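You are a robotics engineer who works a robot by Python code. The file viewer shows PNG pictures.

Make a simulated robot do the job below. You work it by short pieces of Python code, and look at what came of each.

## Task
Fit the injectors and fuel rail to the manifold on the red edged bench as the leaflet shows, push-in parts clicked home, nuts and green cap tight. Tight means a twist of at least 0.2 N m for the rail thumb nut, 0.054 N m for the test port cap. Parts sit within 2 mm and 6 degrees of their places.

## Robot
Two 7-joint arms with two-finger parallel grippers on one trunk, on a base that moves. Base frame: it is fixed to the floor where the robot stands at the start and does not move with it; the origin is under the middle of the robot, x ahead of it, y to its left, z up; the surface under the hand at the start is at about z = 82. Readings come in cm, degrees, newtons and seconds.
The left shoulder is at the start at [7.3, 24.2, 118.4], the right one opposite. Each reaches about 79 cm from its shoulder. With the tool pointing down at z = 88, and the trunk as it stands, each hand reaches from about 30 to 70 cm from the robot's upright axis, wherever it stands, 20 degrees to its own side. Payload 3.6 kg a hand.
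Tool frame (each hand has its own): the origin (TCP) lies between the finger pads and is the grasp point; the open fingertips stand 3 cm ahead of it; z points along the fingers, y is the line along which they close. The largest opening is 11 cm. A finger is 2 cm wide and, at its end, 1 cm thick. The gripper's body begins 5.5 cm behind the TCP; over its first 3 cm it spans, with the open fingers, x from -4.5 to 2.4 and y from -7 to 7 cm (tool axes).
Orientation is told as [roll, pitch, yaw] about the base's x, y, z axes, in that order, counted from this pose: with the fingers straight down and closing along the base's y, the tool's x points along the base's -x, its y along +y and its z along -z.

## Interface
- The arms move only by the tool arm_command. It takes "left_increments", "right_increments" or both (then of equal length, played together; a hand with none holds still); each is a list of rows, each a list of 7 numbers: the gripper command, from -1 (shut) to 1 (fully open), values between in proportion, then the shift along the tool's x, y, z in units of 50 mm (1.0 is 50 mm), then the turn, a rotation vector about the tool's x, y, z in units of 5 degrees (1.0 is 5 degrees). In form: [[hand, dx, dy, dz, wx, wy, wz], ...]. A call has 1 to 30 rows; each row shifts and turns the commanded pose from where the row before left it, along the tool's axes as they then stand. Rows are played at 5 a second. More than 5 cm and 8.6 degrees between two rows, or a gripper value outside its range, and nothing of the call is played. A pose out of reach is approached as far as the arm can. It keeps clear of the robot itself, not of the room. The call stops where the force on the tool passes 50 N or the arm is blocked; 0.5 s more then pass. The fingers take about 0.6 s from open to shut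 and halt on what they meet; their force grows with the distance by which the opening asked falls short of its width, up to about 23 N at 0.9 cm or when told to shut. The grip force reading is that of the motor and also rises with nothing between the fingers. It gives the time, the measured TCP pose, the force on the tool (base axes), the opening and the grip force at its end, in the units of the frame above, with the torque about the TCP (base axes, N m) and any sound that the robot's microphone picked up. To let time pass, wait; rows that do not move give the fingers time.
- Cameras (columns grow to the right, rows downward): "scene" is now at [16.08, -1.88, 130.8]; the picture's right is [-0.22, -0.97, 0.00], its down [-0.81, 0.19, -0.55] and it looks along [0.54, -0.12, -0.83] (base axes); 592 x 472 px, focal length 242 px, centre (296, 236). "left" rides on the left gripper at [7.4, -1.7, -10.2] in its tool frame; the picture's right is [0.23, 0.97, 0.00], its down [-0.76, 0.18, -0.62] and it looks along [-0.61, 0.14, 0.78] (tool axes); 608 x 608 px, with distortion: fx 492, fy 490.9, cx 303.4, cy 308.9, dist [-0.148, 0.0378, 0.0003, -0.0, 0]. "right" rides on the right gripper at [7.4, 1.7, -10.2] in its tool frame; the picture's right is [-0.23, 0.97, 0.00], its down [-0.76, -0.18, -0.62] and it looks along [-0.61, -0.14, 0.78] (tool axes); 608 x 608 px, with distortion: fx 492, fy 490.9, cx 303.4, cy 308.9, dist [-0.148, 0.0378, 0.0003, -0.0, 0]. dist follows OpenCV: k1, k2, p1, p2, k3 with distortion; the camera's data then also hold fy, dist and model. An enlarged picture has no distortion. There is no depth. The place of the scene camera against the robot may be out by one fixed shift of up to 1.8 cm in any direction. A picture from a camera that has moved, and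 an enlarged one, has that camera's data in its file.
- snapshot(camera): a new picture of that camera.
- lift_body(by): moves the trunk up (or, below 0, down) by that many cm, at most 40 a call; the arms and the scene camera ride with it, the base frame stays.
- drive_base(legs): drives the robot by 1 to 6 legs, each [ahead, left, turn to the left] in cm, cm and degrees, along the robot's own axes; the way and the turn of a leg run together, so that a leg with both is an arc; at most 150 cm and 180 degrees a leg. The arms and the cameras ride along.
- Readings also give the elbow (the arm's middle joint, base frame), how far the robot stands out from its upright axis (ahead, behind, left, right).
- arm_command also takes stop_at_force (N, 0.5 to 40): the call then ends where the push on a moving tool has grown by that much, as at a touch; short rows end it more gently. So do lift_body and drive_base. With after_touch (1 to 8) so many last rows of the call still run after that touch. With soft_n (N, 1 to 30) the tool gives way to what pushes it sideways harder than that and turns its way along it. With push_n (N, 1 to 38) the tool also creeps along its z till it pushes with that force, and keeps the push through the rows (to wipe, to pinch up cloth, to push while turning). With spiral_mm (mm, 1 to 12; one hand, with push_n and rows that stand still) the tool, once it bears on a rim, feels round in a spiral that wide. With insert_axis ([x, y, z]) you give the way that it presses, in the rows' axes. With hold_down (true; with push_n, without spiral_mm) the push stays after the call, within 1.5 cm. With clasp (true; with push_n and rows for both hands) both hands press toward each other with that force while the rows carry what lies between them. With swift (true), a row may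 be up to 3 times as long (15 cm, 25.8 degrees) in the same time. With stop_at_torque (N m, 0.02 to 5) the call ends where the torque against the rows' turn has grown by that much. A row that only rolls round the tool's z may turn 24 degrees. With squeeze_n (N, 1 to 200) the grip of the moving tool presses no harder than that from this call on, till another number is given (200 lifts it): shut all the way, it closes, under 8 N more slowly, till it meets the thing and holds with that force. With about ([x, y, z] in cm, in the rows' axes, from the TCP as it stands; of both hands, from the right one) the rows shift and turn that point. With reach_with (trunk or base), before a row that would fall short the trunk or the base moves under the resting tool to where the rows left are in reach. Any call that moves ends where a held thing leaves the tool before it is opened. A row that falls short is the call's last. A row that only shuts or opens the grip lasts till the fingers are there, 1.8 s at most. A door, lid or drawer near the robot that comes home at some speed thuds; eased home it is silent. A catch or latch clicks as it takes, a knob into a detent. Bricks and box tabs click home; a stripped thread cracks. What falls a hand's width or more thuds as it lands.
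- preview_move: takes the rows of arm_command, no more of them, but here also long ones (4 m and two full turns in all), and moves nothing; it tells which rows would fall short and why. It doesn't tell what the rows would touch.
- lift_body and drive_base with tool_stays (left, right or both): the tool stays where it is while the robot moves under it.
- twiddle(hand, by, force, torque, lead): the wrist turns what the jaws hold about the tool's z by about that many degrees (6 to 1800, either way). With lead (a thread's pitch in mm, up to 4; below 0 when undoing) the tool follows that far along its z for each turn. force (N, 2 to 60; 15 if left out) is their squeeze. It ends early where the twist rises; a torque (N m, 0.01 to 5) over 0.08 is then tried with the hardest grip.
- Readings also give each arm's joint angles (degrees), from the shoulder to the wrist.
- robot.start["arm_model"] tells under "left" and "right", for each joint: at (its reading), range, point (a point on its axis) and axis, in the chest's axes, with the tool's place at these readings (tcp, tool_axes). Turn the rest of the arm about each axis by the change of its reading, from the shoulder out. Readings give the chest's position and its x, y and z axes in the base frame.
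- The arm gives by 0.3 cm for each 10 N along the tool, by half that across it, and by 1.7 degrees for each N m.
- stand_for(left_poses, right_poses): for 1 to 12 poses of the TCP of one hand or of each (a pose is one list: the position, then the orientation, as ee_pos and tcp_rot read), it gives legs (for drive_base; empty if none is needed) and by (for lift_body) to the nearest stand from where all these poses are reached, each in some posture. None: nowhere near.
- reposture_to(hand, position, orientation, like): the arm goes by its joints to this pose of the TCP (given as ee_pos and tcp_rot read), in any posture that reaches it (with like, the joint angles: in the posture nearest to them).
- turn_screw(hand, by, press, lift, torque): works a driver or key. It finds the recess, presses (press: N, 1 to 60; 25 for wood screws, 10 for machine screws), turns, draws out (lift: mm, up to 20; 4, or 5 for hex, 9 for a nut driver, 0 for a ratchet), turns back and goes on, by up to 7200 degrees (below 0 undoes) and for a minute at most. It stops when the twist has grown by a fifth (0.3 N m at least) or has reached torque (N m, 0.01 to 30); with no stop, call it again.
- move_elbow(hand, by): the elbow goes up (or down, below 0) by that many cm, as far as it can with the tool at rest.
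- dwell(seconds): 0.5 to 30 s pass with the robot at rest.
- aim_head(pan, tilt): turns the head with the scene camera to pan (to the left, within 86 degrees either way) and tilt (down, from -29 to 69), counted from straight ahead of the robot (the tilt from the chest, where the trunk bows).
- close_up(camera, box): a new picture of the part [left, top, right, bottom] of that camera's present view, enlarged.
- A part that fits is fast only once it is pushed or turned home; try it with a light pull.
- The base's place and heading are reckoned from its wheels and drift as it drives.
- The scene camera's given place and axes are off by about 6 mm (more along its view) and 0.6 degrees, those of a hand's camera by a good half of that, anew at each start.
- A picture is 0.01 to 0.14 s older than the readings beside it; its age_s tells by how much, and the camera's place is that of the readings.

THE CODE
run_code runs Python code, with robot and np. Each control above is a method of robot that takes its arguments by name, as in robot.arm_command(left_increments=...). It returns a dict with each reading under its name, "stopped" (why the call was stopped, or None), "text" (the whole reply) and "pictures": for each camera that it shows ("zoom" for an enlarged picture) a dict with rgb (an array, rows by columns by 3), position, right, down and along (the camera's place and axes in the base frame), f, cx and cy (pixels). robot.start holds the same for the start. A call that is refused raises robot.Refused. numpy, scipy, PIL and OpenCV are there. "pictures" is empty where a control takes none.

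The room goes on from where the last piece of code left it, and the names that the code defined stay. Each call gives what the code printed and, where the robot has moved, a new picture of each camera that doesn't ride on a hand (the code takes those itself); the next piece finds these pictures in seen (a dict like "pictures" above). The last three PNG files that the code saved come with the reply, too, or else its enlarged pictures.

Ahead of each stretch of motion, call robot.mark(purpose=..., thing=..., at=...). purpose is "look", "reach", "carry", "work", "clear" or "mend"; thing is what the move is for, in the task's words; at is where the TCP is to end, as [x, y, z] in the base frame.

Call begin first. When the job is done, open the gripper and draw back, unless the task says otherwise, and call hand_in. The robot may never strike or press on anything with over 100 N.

Request:
begin()

```text
The code runs in /workdir/runs/start0.
clock: 0.0
left_ee_pos: [46.92, 6.93, 113.02]
left_tcp_rot: [0.0, 0.0, 0.0]
left_wrist_force: [-0.1, 0.1, -0.1]
left_wrist_torque: [-0.01, -0.01, -0.04]
left_grip_width: 11.0
left_grip_force: 0.0
left_joint angles: [124.2, 21.9, -98.8, 93.8, 148.9, -109.1, 105.0]
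left_elbow: [34.19, 33.23, 130.98]
right_ee_pos: [34.22, -23.06, 118.62]
right_tcp_rot: [0.0, 0.0, 0.0]
right_wrist_force: [1.0, 0.1, 0.2]
right_wrist_torque: [0.01, 0.0, 0.0]
right_grip_width: 11.0
right_grip_force: 0.0
right_joint angles: [123.7, 55.9, -77.8, 124.7, -110.5, 137.7, -156.8]
right_elbow: [24.72, -48.29, 127.29]
trunk travel left (down, up): [-30.0, 46.3]
robot x, y, heading: [0.18, -0.35, -0.1]
stands out: [52.4, 27.1, 39.6, 55.1]
chest position: [5.43, 0.02, 118.71]
chest axes: [[0.989, 0.0, -0.1479], [0.0, 1.0, 0.0001], [0.1479, -0.0001, 0.989]]
head pan, tilt: [-12.9, 56.5]
at 0 s; pictures: scene
```

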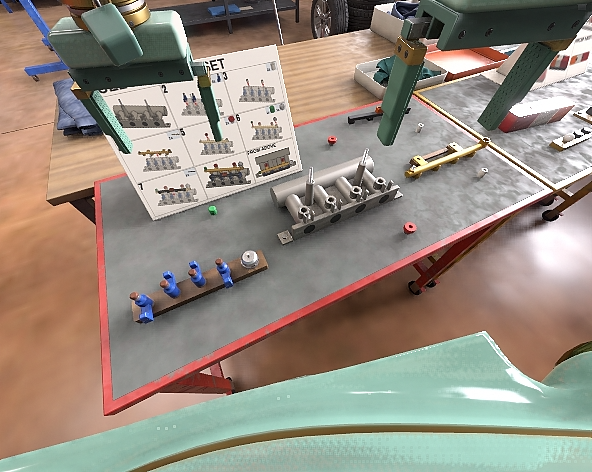

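```python
from PIL import Image
import cv2
print(robot.start.keys())
print(robot.start['arm_model'])
r=robot.close_up(camera='scene',box=[90,40,310,225])
print(r['text'])
z=r['pictures']['zoom']; print({k:v for k,v in z.items() if k!='rgb'}, z['rgb'].shape)
```

```text
dict_keys(['stopped', 'text', 'clock', 'left_ee_pos', 'left_tcp_rot', 'left_wrist_force', 'left_wrist_torque', 'left_grip_width', 'left_grip_force', 'left_joint angles', 'left_elbow', 'right_ee_pos', 'right_tcp_rot', 'right_wrist_force', 'right_wrist_torque', 'right_grip_width', 'right_grip_force', 'right_joint angles', 'right_elbow', 'trunk travel left (down, up)', 'robot x, y, heading', 'stands out', 'chest position', 'chest axes', 'head pan, tilt', 'pictures', 'arm_model'])
{'left': {'at': [124.22, 21.94, -98.8, 93.76, 148.86, -109.08, 105.02], 'range': [[-66.0, 170.0], [-23.0, 147.0], [-147.0, 147.0], [2.0, 144.0], [-164.0, 164.0], [-164.0, 164.0], [-172.0, 172.0]], 'point': [[1.93, 17.38, 0.02], [1.93, 24.18, 0.02], [9.11, 27.68, 4.9], [27.0, 33.17, 16.54], [32.44, 25.42, 18.51], [39.1, 7.03, 19.43], [39.92, 7.03, 13.99]], 'axis': [[0.0, -1.0, 0.0001], [-0.5628, 0.0001, 0.8266], [-0.7667, -0.3737, -0.522], [0.5089, 0.1419, -0.8491], [-0.3402, 0.9392, -0.0469], [-0.9014, 0.2246, 0.3702], [-0.1485, 0.001, 0.9889]], 'slides': [False, False, False, False, False, False, False], 'tcp': [41.92, 7.01, 0.64], 'tool_axes': [[-0.9889, -0.0004, -0.1485], [-0.0002, 1.0, -0.0011], [0.1485, -0.001, -0.9889]]}, 'right': {'at': [123.75, 55.88, -77.83, 124.68, -110.48, 137.71, -156.82], 'range': [[-66.0, 170.0], [-23.0, 147.0], [-147.0, 147.0], [2.0, 144.0], [-164.0, 164.0], [-164.0, 164.0], [-172.0, 172.0]], 'point': [[1.93, -17.36, 0.02], [1.93, -24.16, 0.02], [6.3, -31.91, 2.94], [18.1, -48.39, 11.58], [21.9, -40.97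, 16.46], [25.66, -22.91, 23.05], [26.47, -22.91, 17.61]], 'axis': [[0.0, -1.0, 0.0001], [0.5559, -0.0001, -0.8312], [0.4662, -0.8279, 0.3119], [-0.6885, -0.1181, 0.7156], [0.1916, 0.922, 0.3365], [-0.263, 0.7961, -0.545], [0.1478, 0.0, -0.989]], 'slides': [False, False, False, False, False, False, False], 'tcp': [28.47, -22.91, 4.26], 'tool_axes': [[-0.989, 0.0002, -0.1478], [0.0002, 1.0, 0.0], [0.1478, 0.0, -0.989]]}}
2.55 times; it has an f, cx and cy of its own
{'position': array([ 16.08,  -1.88, 130.8 ]), 'right': array([-0.2225, -0.9749,  0.    ]), 'down': array([-0.8129,  0.1855, -0.5521]), 'along': array([ 0.5383, -0.1228, -0.8338]), 'f': 617.3, 'cx': 540.9, 'cy': 500.1, 'age_s': 0.114} (472, 592, 3)
at 0 s; pictures: 002_zoom.png
```

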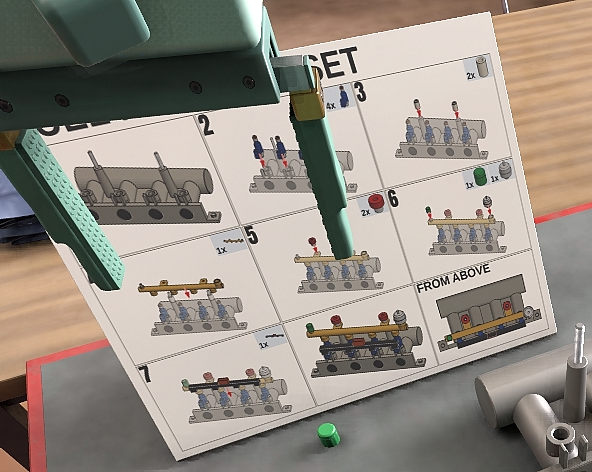

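```python
def zoom(cam,box,name=None):
    r=robot.close_up(camera=cam,box=list(box)); z=r['pictures']['zoom']
    if name: Image.fromarray(z['rgb']).save(name+'.png')
    return z
def snap(cam,name=None):
    r=robot.snapshot(camera=cam); z=r['pictures'][cam]
    if name: Image.fromarray(z['rgb']).save(name+'.png')
    return z
a=zoom('scene',[160,55,280,150],'a')
b=snap('left','b'); c=snap('right','c')
print({k:v for k,v in b.items() if k!='rgb'})
```

```text
{'position': array([ 39.58,   5.38, 123.39]), 'right': array([-0.2281,  0.9737, -0.0016]), 'down': array([0.7609, 0.1793, 0.6236]), 'along': array([ 0.6075,  0.141 , -0.7818]), 'f': 492.0, 'cx': 303.4, 'cy': 308.9, 'fy': 490.9, 'dist': array([-0.148 ,  0.0378,  0.0003, -0.    ,  0.    ]), 'model': 'radial', 'age_s': 0.104}
at 0 s; pictures: a.png, b.png, c.png
```

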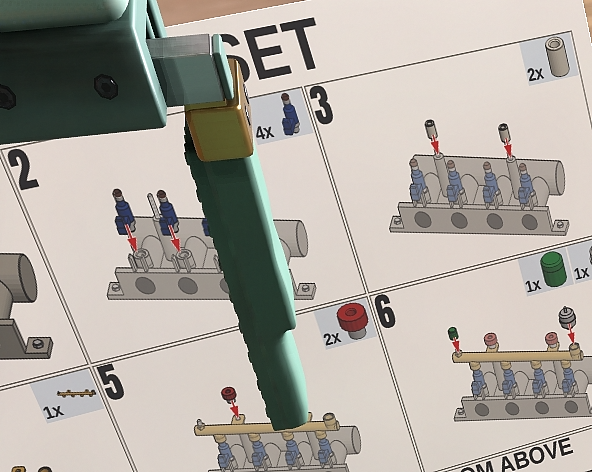

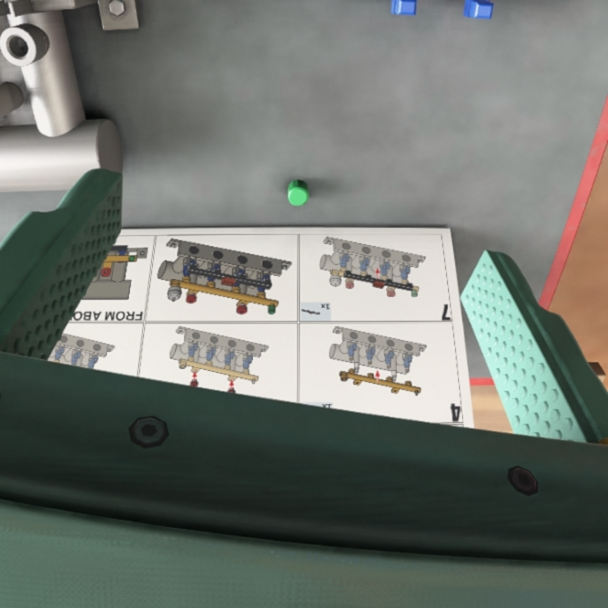

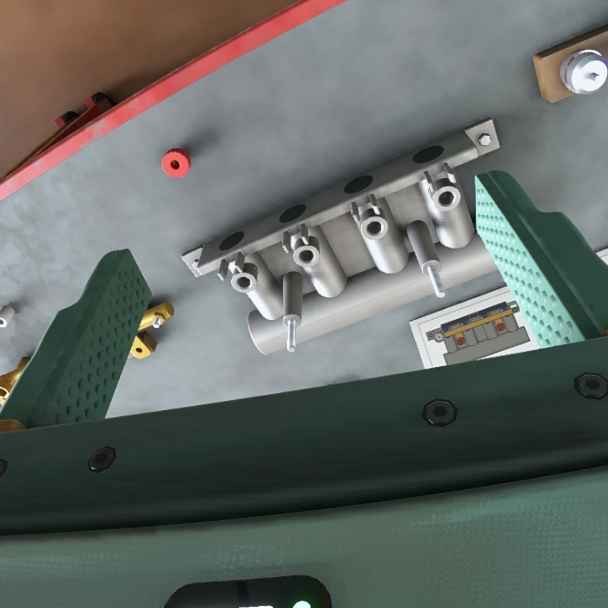

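```python
def save(z,name,rot=0,sc=1.6):
    im=Image.fromarray(z['rgb'])
    if rot: im=im.rotate(rot,expand=True)
    if sc!=1: im=im.resize((int(im.width*sc),int(im.height*sc)),Image.LANCZOS)
    im.save(name+'.png')
save(zoom('left',[150,215,300,335]),'a',180)
save(zoom('left',[300,215,450,335]),'b',180)
save(zoom('left',[310,310,450,420]),'c',180)
```

```text
at 0 s; pictures: a.png, b.png, c.png
```

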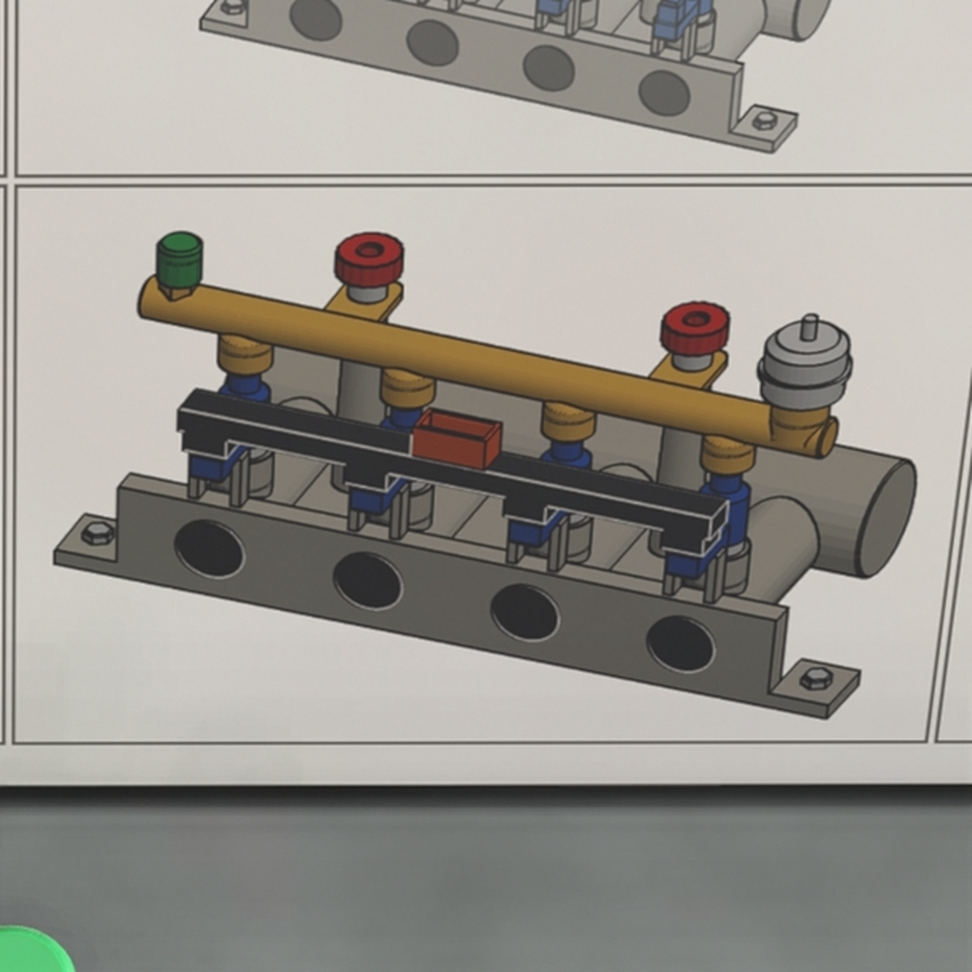

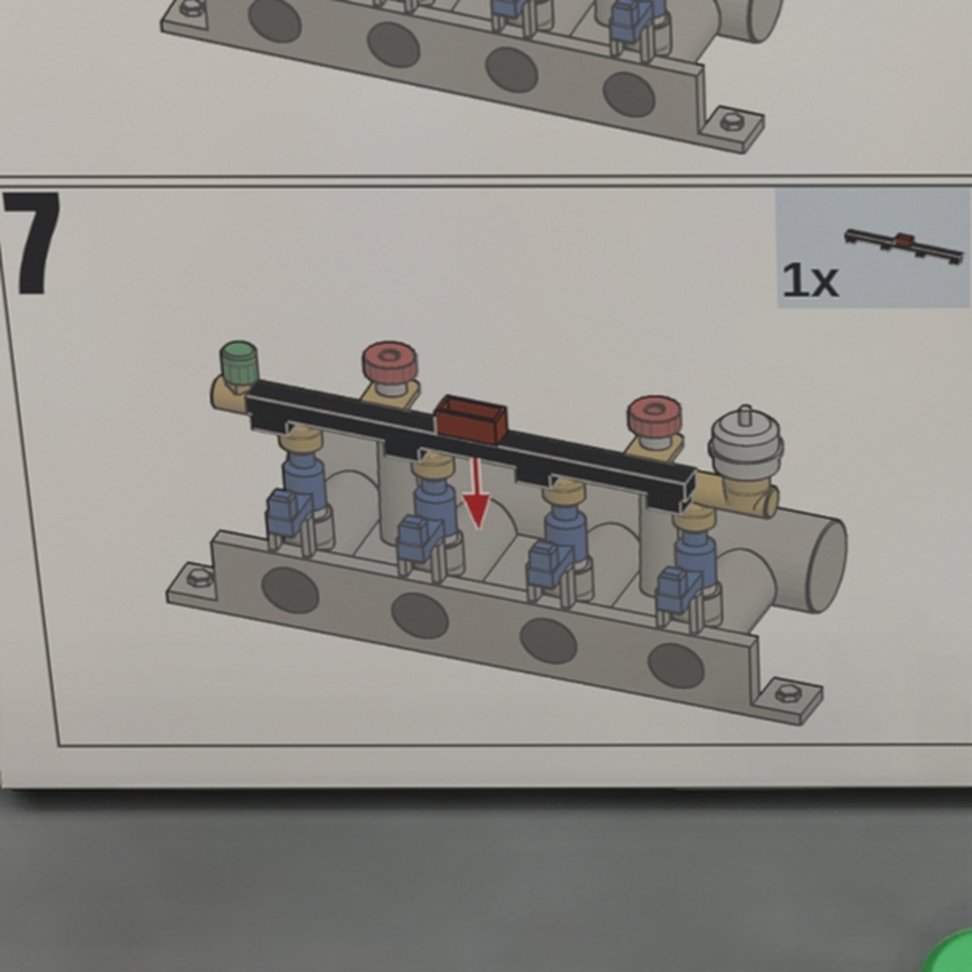

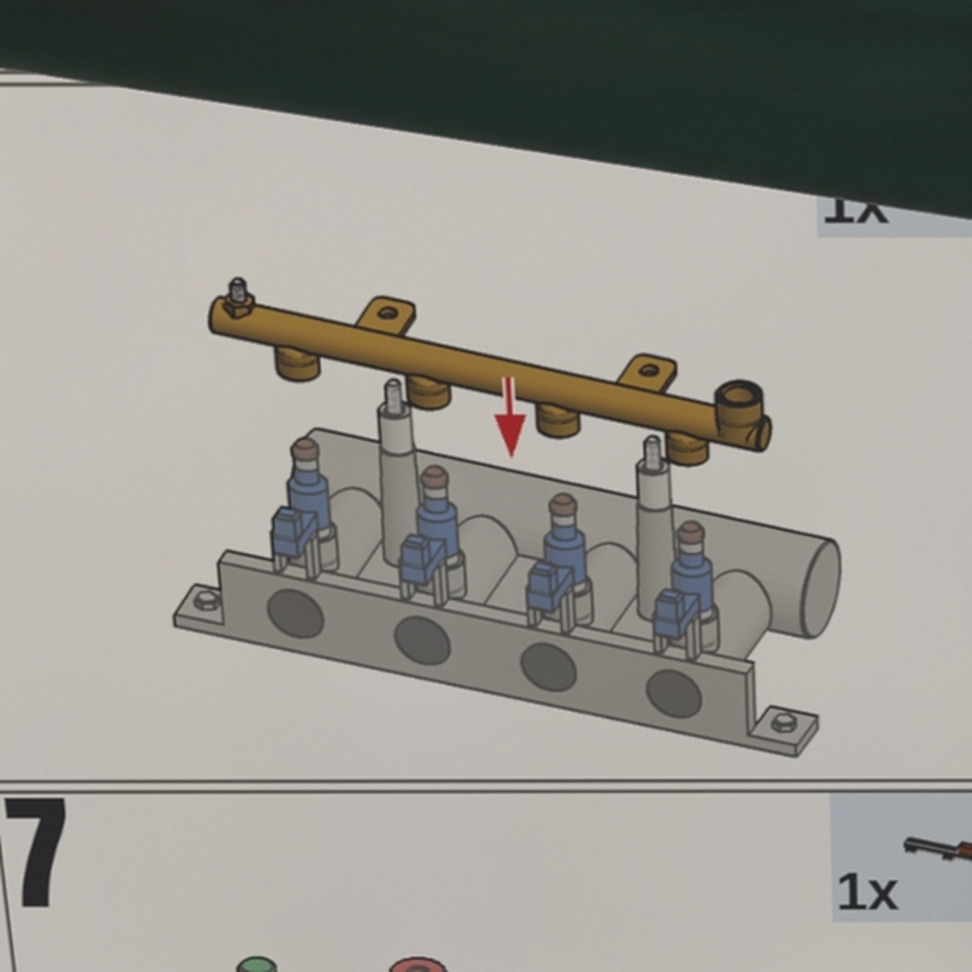

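```python
save(zoom('scene',[235,135,305,185]),'a')
save(zoom('scene',[235,90,305,145]),'b')
save(zoom('scene',[195,145,265,195]),'c')
```

```text
at 0 s; pictures: a.png, b.png, c.png
```

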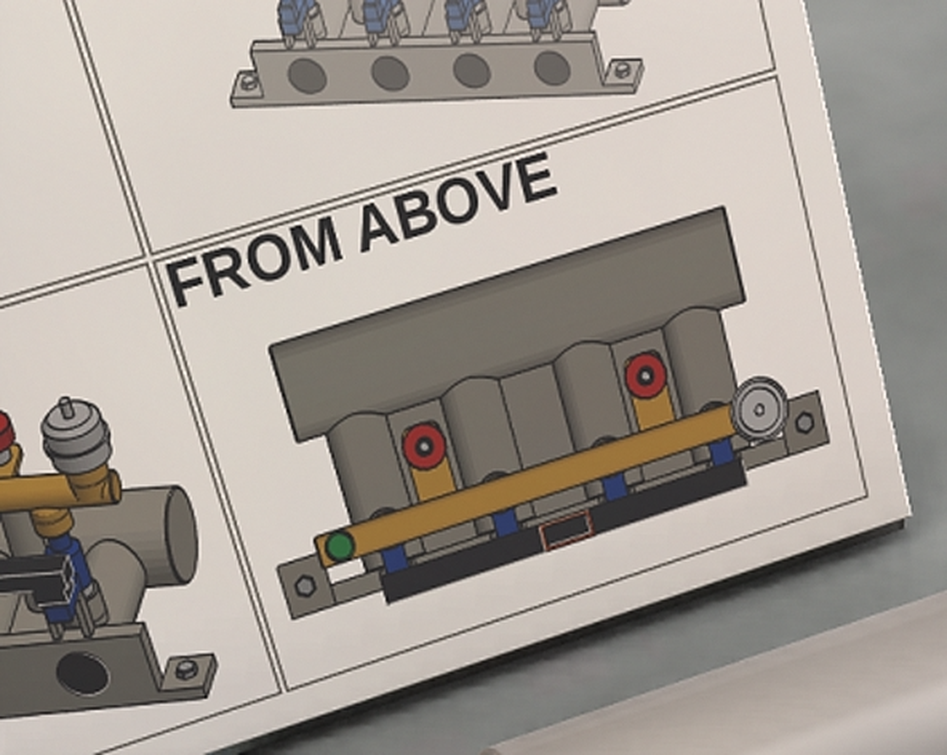

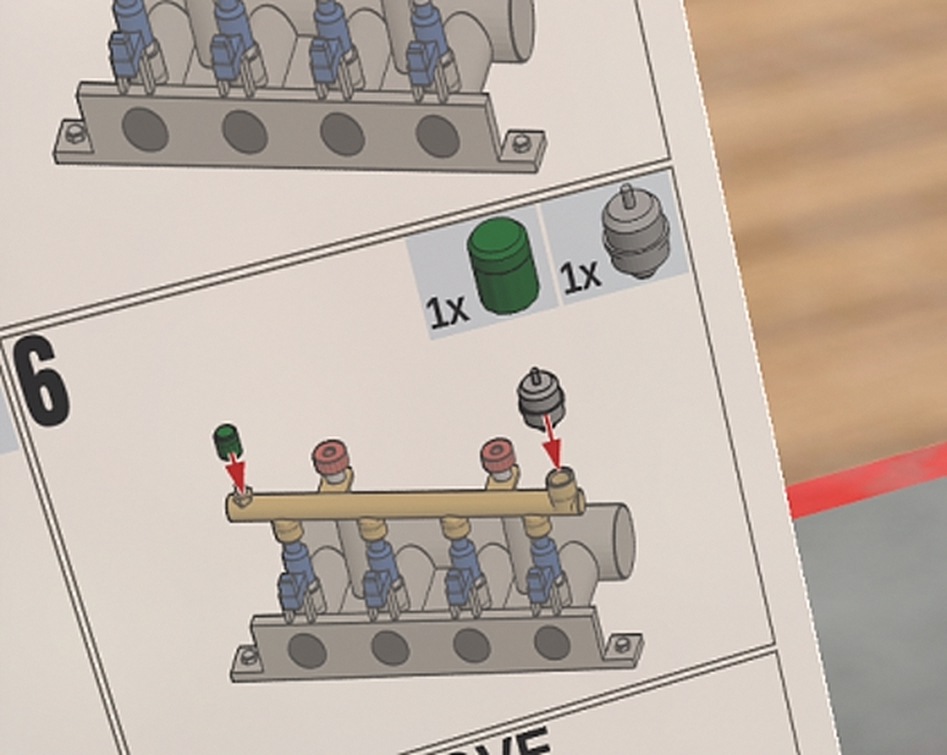

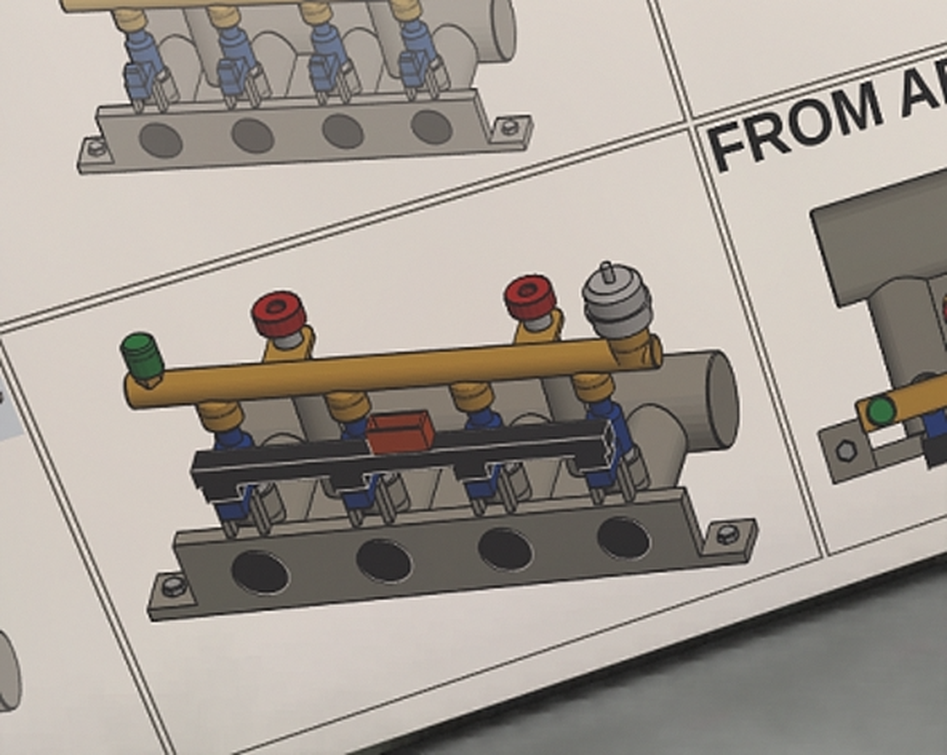

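```python
save(zoom('scene',[120,235,280,335]),'a')
save(zoom('scene',[260,140,425,255]),'b')
save(zoom('scene',[320,90,510,200]),'c')
```

```text
at 0 s; pictures: a.png, b.png, c.png
```

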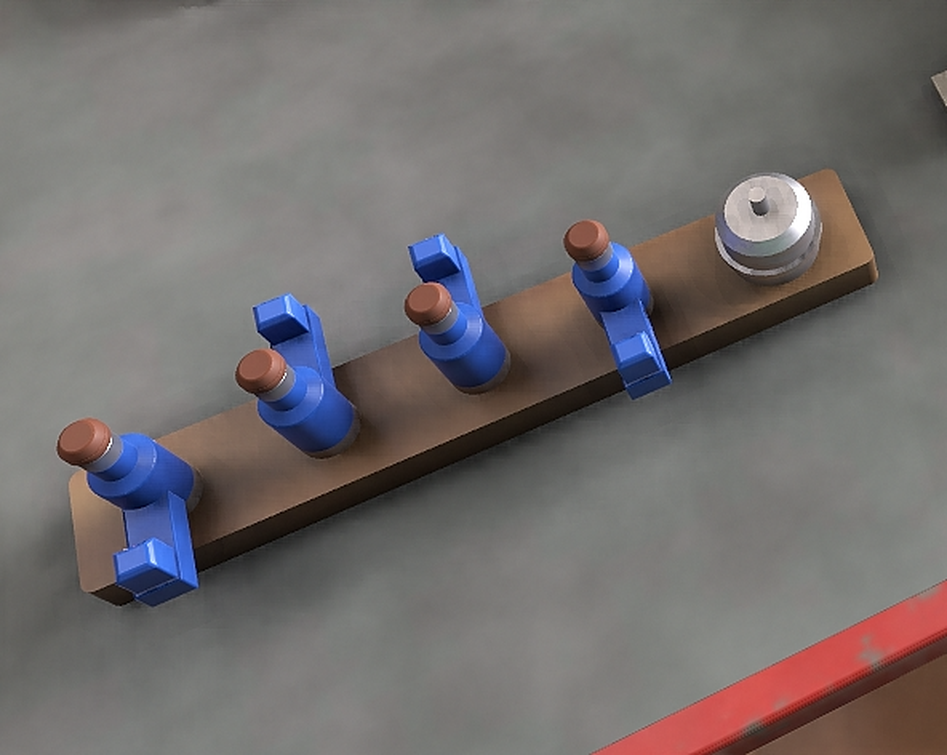

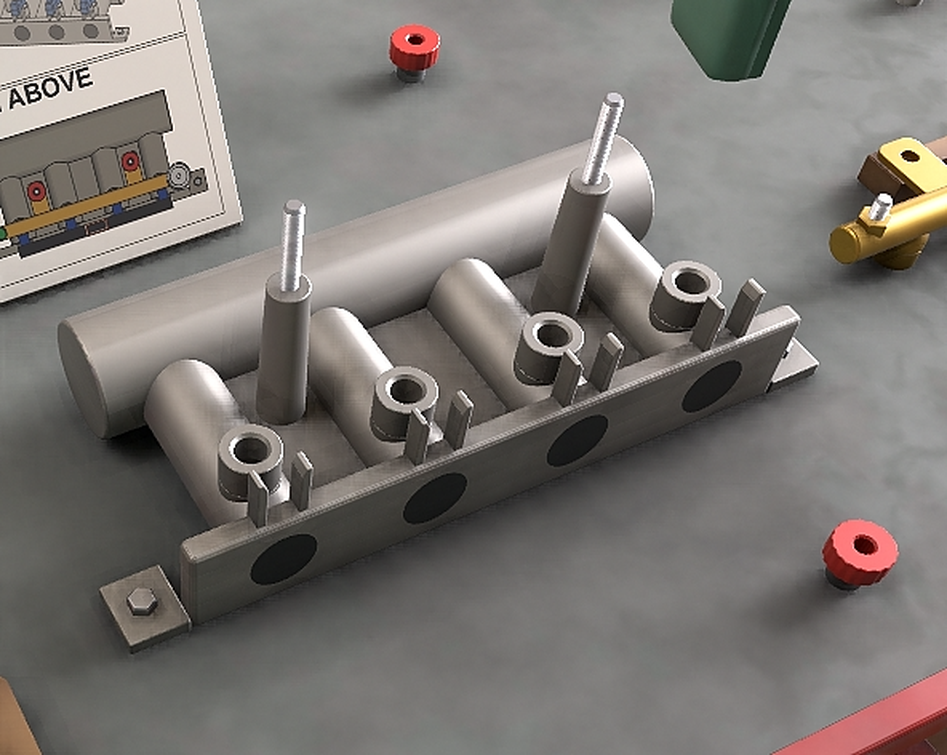

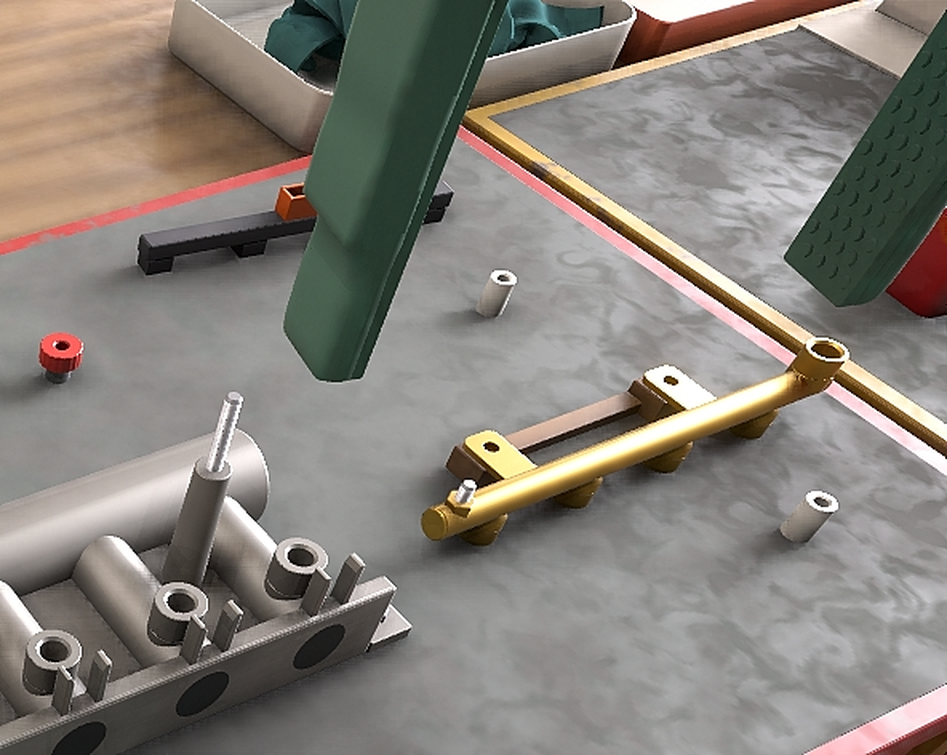

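```python
save(zoom('scene',[172,72,237,122]),'a')
save(zoom('scene',[222,60,287,112]),'b')
save(zoom('left',[140,310,290,420]),'c',180)
```

```text
at 0 s; pictures: a.png, b.png, c.png
```

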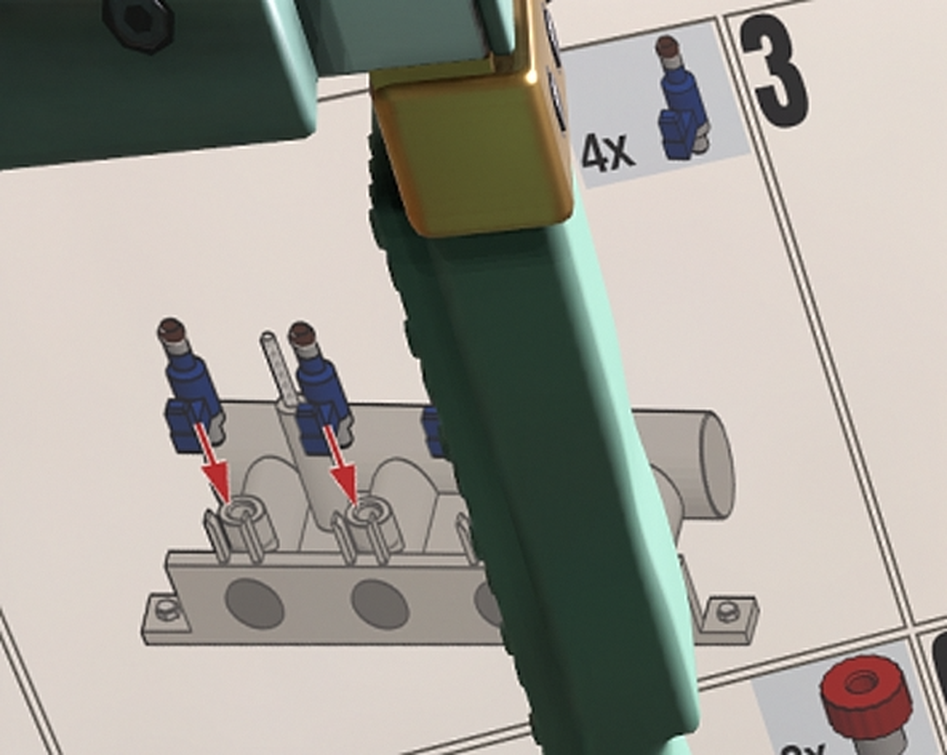

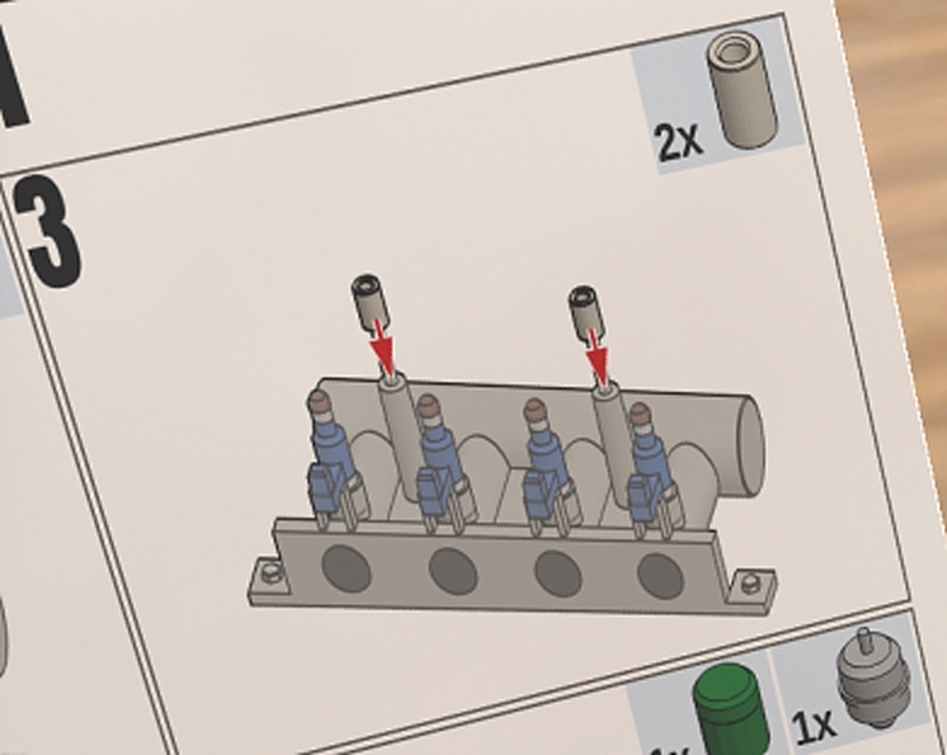

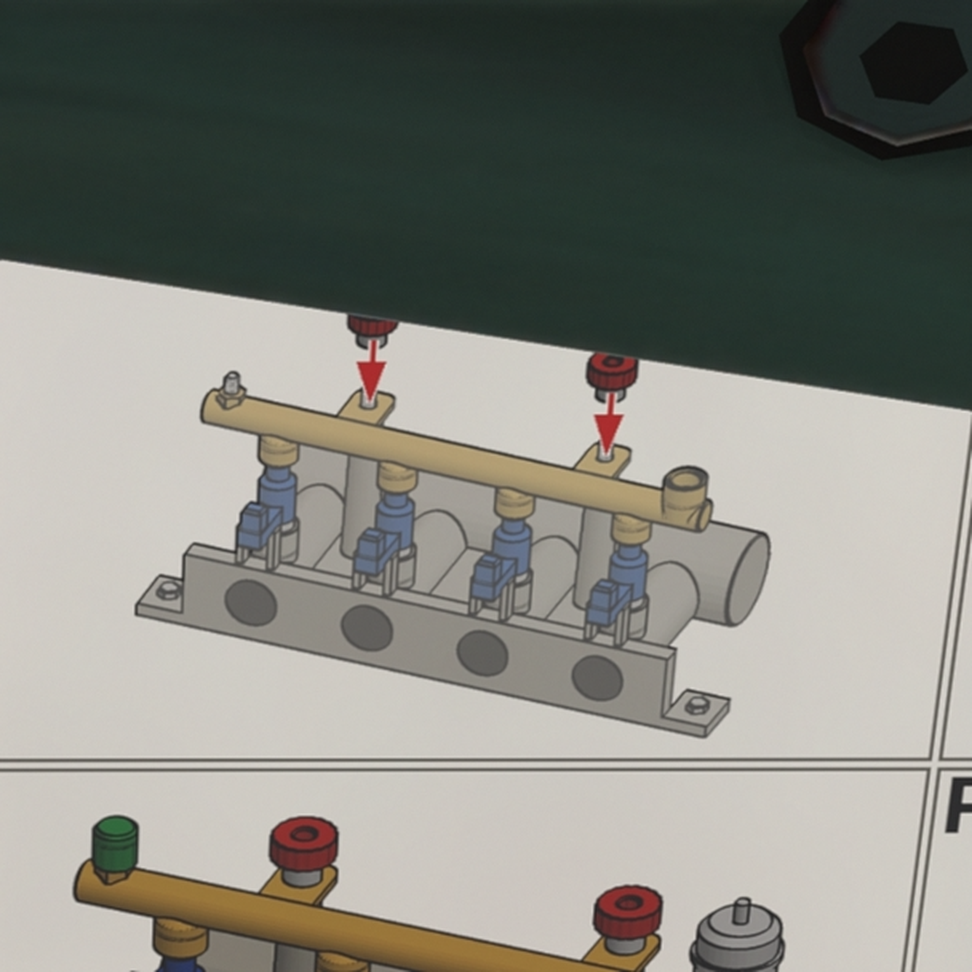

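```python
save(zoom('right',[180,190,350,360]),'a',180)
save(zoom('right',[340,110,510,310]),'b',180)
save(zoom('right',[508,20,608,120]),'c',180)
```

```text
at 0 s; pictures: a.png, b.png, c.png
```

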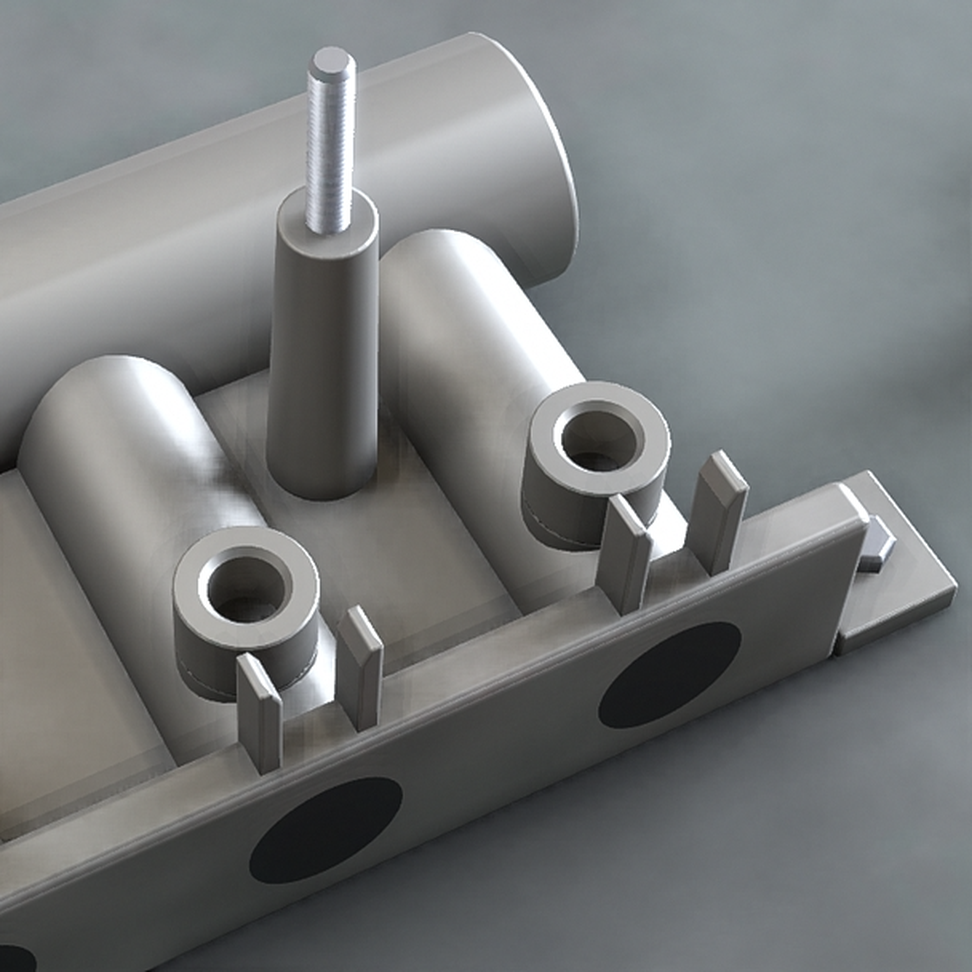

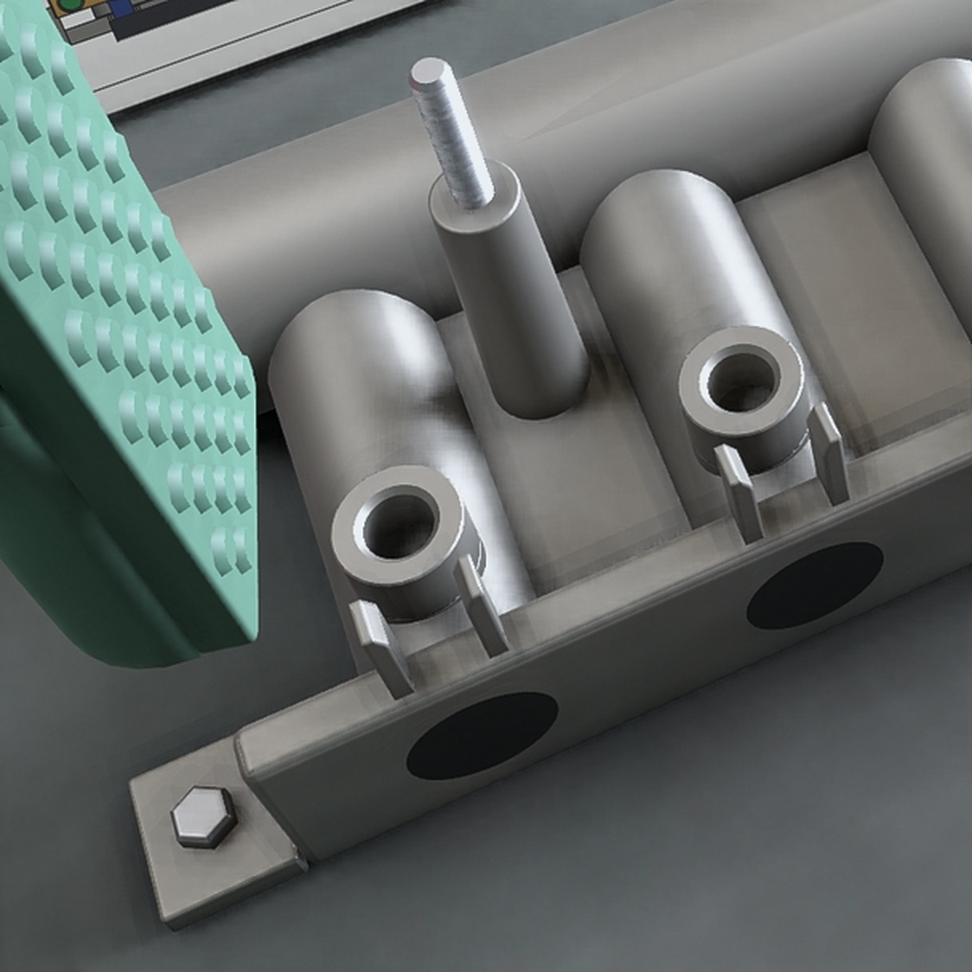

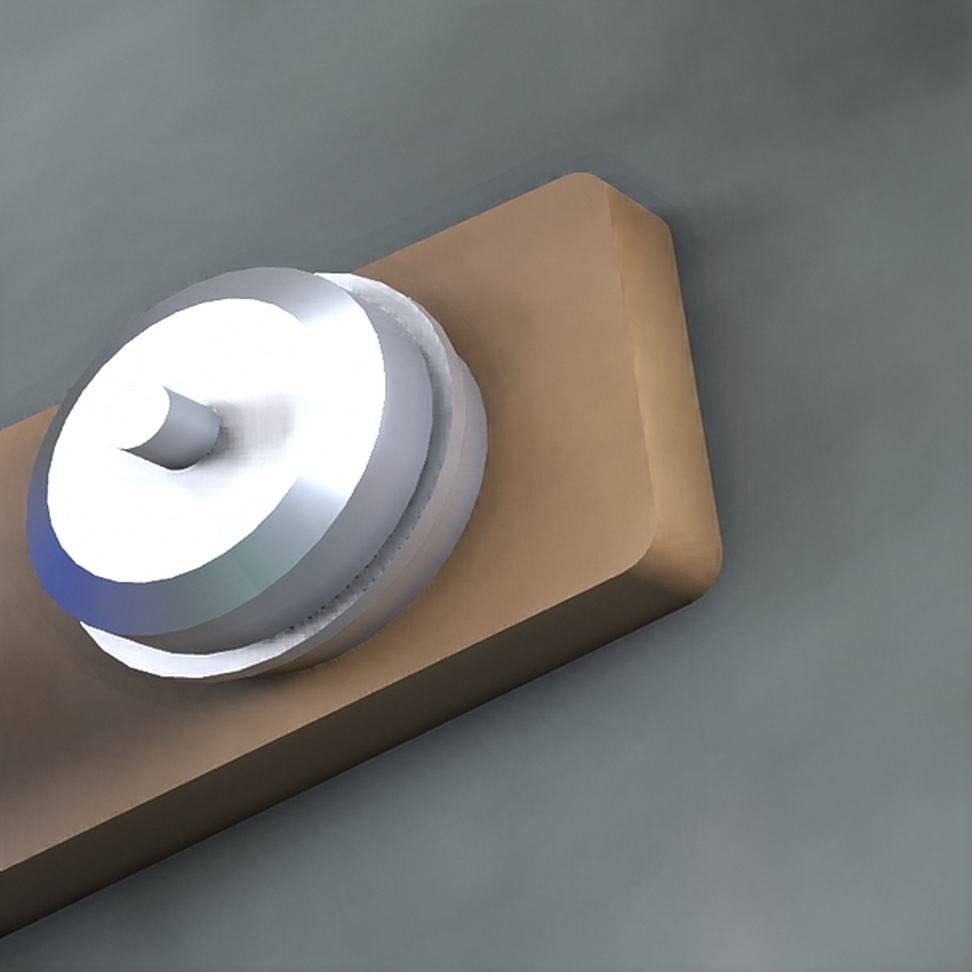

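```python
from scipy.spatial.transform import Rotation as Rot
from scipy.optimize import least_squares
from PIL import ImageDraw
np.set_printoptions(precision=3,suppress=True,linewidth=160)
def ray(z,u,v):
    if 'dist' in z:
        K=np.array([[z['f'],0,z['cx']],[0,z['fy'],z['cy']],[0,0,1.]])
        x,y=cv2.undistortPoints(np.array([[[u,v]]],float),K,np.array(z['dist'],float))[0,0]
    else: x=(u-z['cx'])/z['f']; y=(v-z['cy'])/z['f']
    d=np.array(z['along'])+x*np.array(z['right'])+y*np.array(z['down'])
    return np.array(z['position'],float),d/np.linalg.norm(d)
def proj(z,P):
    P=np.atleast_2d(P)-z['position']
    x=P@z['right']/(P@z['along']); y=P@z['down']/(P@z['along'])
    if 'dist' in z:
        k1,k2=z['dist'][:2]; r2=x*x+y*y; s=1+k1*r2+k2*r2*r2
        return np.c_[z['f']*x*s+z['cx'],z['fy']*y*s+z['cy']]
    return np.c_[z['f']*x+z['cx'],z['f']*y+z['cy']]
def onz(z,u,v,h):
    o,d=ray(z,u,v); return o+d*(h-o[2])/d[2]
def tri(rays):
    A=np.zeros((3,3));b=np.zeros(3)
    for o,d in rays:
        M=np.eye(3)-np.outer(d,d);A+=M;b+=M@o
    p=np.linalg.solve(A,b)
    return p,[round(float(np.linalg.norm(np.cross(p-o,d))),3) for o,d in rays]
S0=snap('scene');L0=snap('left');R0=snap('right')
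zsA=zoom('scene',[260,140,425,255]); zsB=zoom('scene',[120,235,280,335]); zsC=zoom('scene',[320,90,510,200])
zrA=zoom('right',[180,190,350,360]); zrB=zoom('right',[340,110,510,310]); zrC=zoom('right',[508,20,608,120])
def d16(u,v): return (u+.5)/1.6-.5,(v+.5)/1.6-.5
def r180(u,v): 
    u,v=d16(u,v); return 607-u,607-v
pts={'b1':((zsA,d16(250,450)),(zrB,r180(398,524))),
'b2':((zsA,d16(405,390)),(zrB,r180(741,380))),
'b3':((zsA,d16(552,335)),(zrA,r180(246,587))),
'b4':((zsA,d16(690,282)),(zrA,r180(599,438))),
's1':((zsA,d16(294,205)),(zrB,r180(429,71))),
's2':((zsA,d16(614,98)),(zrA,r180(331,60))),
'p1':((zsA,d16(289,285)),(zrB,r180(475,196))),
'p2':((zsA,d16(591,180)),(zrA,r180(327,221))),
'bolt1':((zsA,d16(141,599)),(zrB,r180(202,815))),
'reg':((zsB,d16(757,194)),(zrC,r180(135,415))),
'nutA':((zsA,d16(862,545)),(R0,(175.5,163.5))),
'cap':((S0,(212,208.5)),(L0,(297.5,195))),
'bolt1L':((zsA,d16(141,599)),(L0,(117,7))),
'b1L':((zsA,d16(250,450)),(L0,(18,45))),
}
for k,v in pts.items(): print(k,*tri([ray(z,*uv) for z,uv in v]))
for n,uv in dict(i1=(83,440),i2=(260,369),i3=(427,301),i4=(586,239)).items(): print(n,onz(zsB,*d16(*uv),89.5))
for n,uv,h in [('nutB',(61,347),84),('spB',(503,277),84.5),('spA',(821,501),84.5),('h1',(491,447),84.5),('h2',(669,380),84.5),('cup',(826,349),87),('tp',(467,485),87),('hL',(145,240),84),('hR',(447,188),84)]: print(n,onz(zsC,*d16(*uv),h))
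for uv in [(104,414),(95,182),(553,190),(151,219),(302,172)]: print(uv,onz(S0,*uv,82))
```

```text
b1 [ 50.686 -12.1    86.274] [0.833, 0.833]
b2 [ 52.538 -19.383  86.09 ] [0.869, 0.869]
b3 [ 54.359 -26.743  85.908] [0.863, 0.863]
b4 [ 56.128 -34.084  85.863] [0.876, 0.876]
s1 [ 55.871 -14.808  94.164] [0.763, 0.763]
s2 [ 59.79  -29.676  93.701] [0.779, 0.779]
p1 [ 55.671 -14.816  90.158] [0.815, 0.815]
p2 [ 59.431 -29.539  89.76 ] [0.817, 0.817]
bolt1 [47.525 -6.779 81.572] [0.903, 0.903]
reg [41.689  2.012 86.452] [0.842, 0.842]
nutA [ 42.583 -37.1    82.975] [0.997, 0.997]
cap [56.547  9.02  86.813] [0.212, 0.212]
bolt1L [45.506 -6.145 86.281] [0.207, 0.207]
b1L [ 48.006 -10.929  91.015] [0.196, 0.196]
i1 [36.843 22.643 89.5  ]
i2 [38.007 17.671 89.5  ]
i3 [39.205 12.709 89.5  ]
i4 [40.31   7.717 89.5  ]
nutB [ 79.664 -28.115  84.   ]
spB [ 79.717 -58.644  84.5  ]
spA [ 55.938 -65.215  84.5  ]
h1 [ 64.282 -49.407  84.5  ]
h2 [ 67.548 -63.113  84.5  ]
cup [ 65.319 -70.555  87.   ]
tp [ 59.13  -44.045  87.   ]
hL [ 89.9   -37.407  84.   ]
hR [ 91.364 -60.851  84.   ]
(104, 414) [20.681 29.1   82.   ]
(95, 182) [78.195 42.452 82.   ]
(553, 190) [ 46.646 -81.782  82.   ]
(151, 219) [60.811 25.638 82.   ]
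(302, 172) [ 69.135 -15.789  82.   ]
at 0 s; pictures: 027_zoom.png, 028_zoom.png, 029_zoom.png
```

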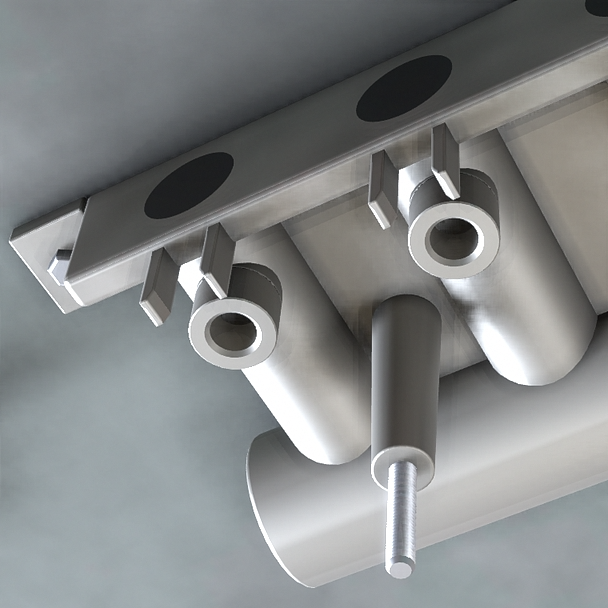

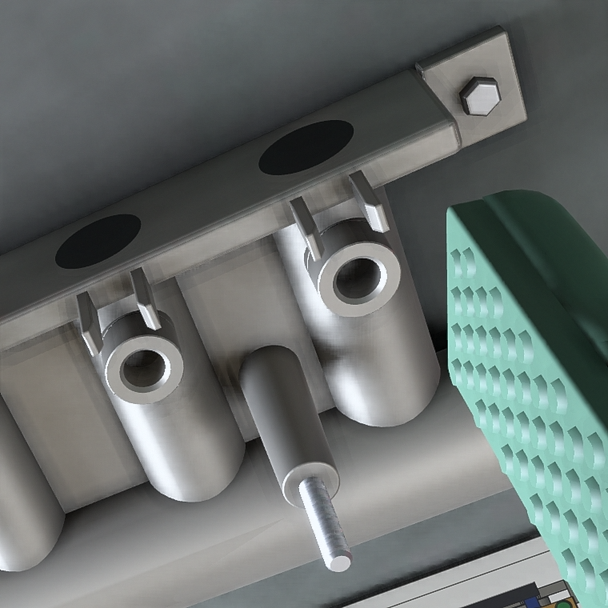

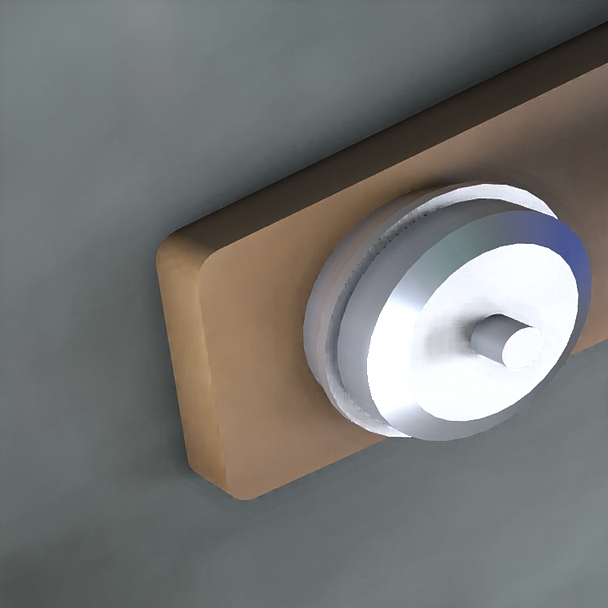

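```python
Y=13.5
Lp=[[37,22.6,90,0,0,Y],[40.3,7.7,90,0,0,Y],[50.7,-12,93,0,0,Y],[56,-34,93,0,0,Y],[58,9,85,0,0,Y]]
Rp=[[79.7,-28,85,0,0,Y-90],[79.7,-58.6,85,0,0,Y-90],[56,-65,85,0,0,Y-90],[90.6,-49,85,0,0,Y-90],[55.8,-14.8,97,0,0,Y-90],[42.6,-37,85,0,0,Y-90]]
def sf(**k):
    try:
        r=robot.stand_for(**k); print(r['text'] if r and 'text' in r else r)
    except Exception as e: print('ERR',e)
sf(left_poses=Lp); sf(right_poses=Rp); sf(left_poses=Lp,right_poses=Rp)
sf(right_poses=Rp[3:4]); sf(right_poses=Rp[:3]+Rp[4:]);sf(left_poses=Lp,right_poses=Rp[:3]+Rp[4:])
save(zoom('scene',[0,230,592,472]),'a')
```

```text
legs: [[15.0, -30.0, 0.0]]
by: 0.0
legs: [[22.5, -45.0, 0.0], [0.0, 0.0, 60.0]]
by: 10.0
legs: None
by: None
legs: [[22.5, -37.5, 0.0], [0.0, 0.0, 60.0]]
by: 0.0
legs: [[22.5, -45.0, 0.0], [0.0, 0.0, 60.0]]
by: 10.0
legs: None
by: None
at 0 s; pictures: scene, a.png
```

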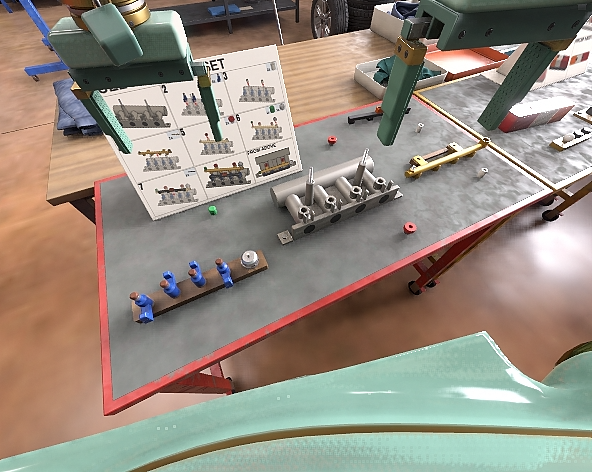

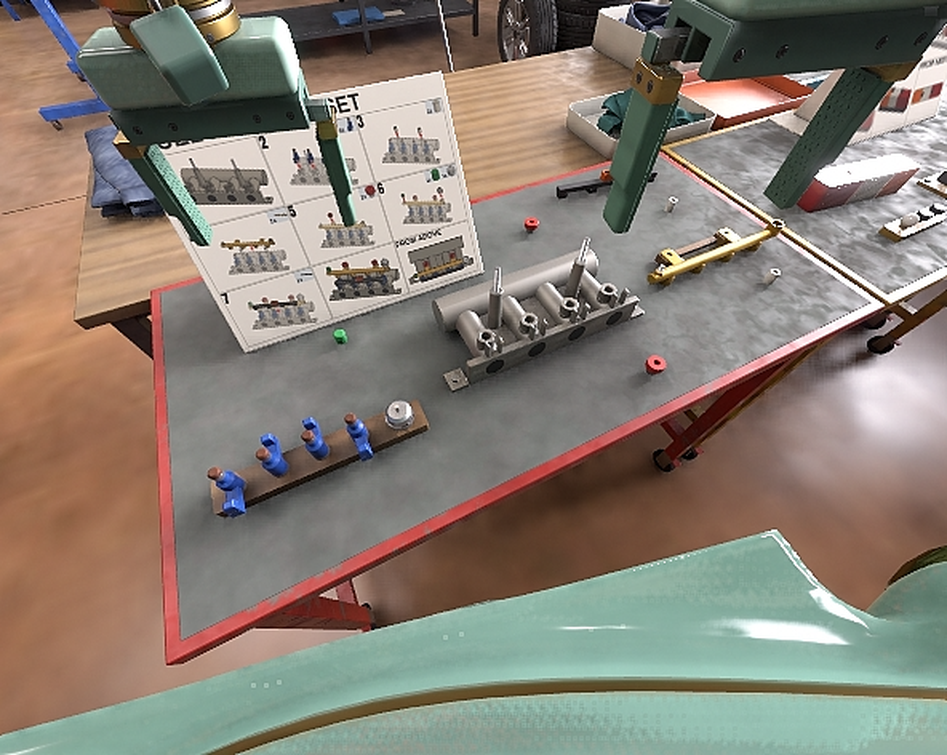

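```python
zlA=zoom('left',[0,0,150,150]); save(zlA,'a',180)
zlB=zoom('left',[60,210,170,320]); save(zlB,'b',180)
zrD=zoom('right',[410,275,530,385]); save(zrD,'c',180)
```

```text
at 0 s; pictures: a.png, b.png, c.png
```

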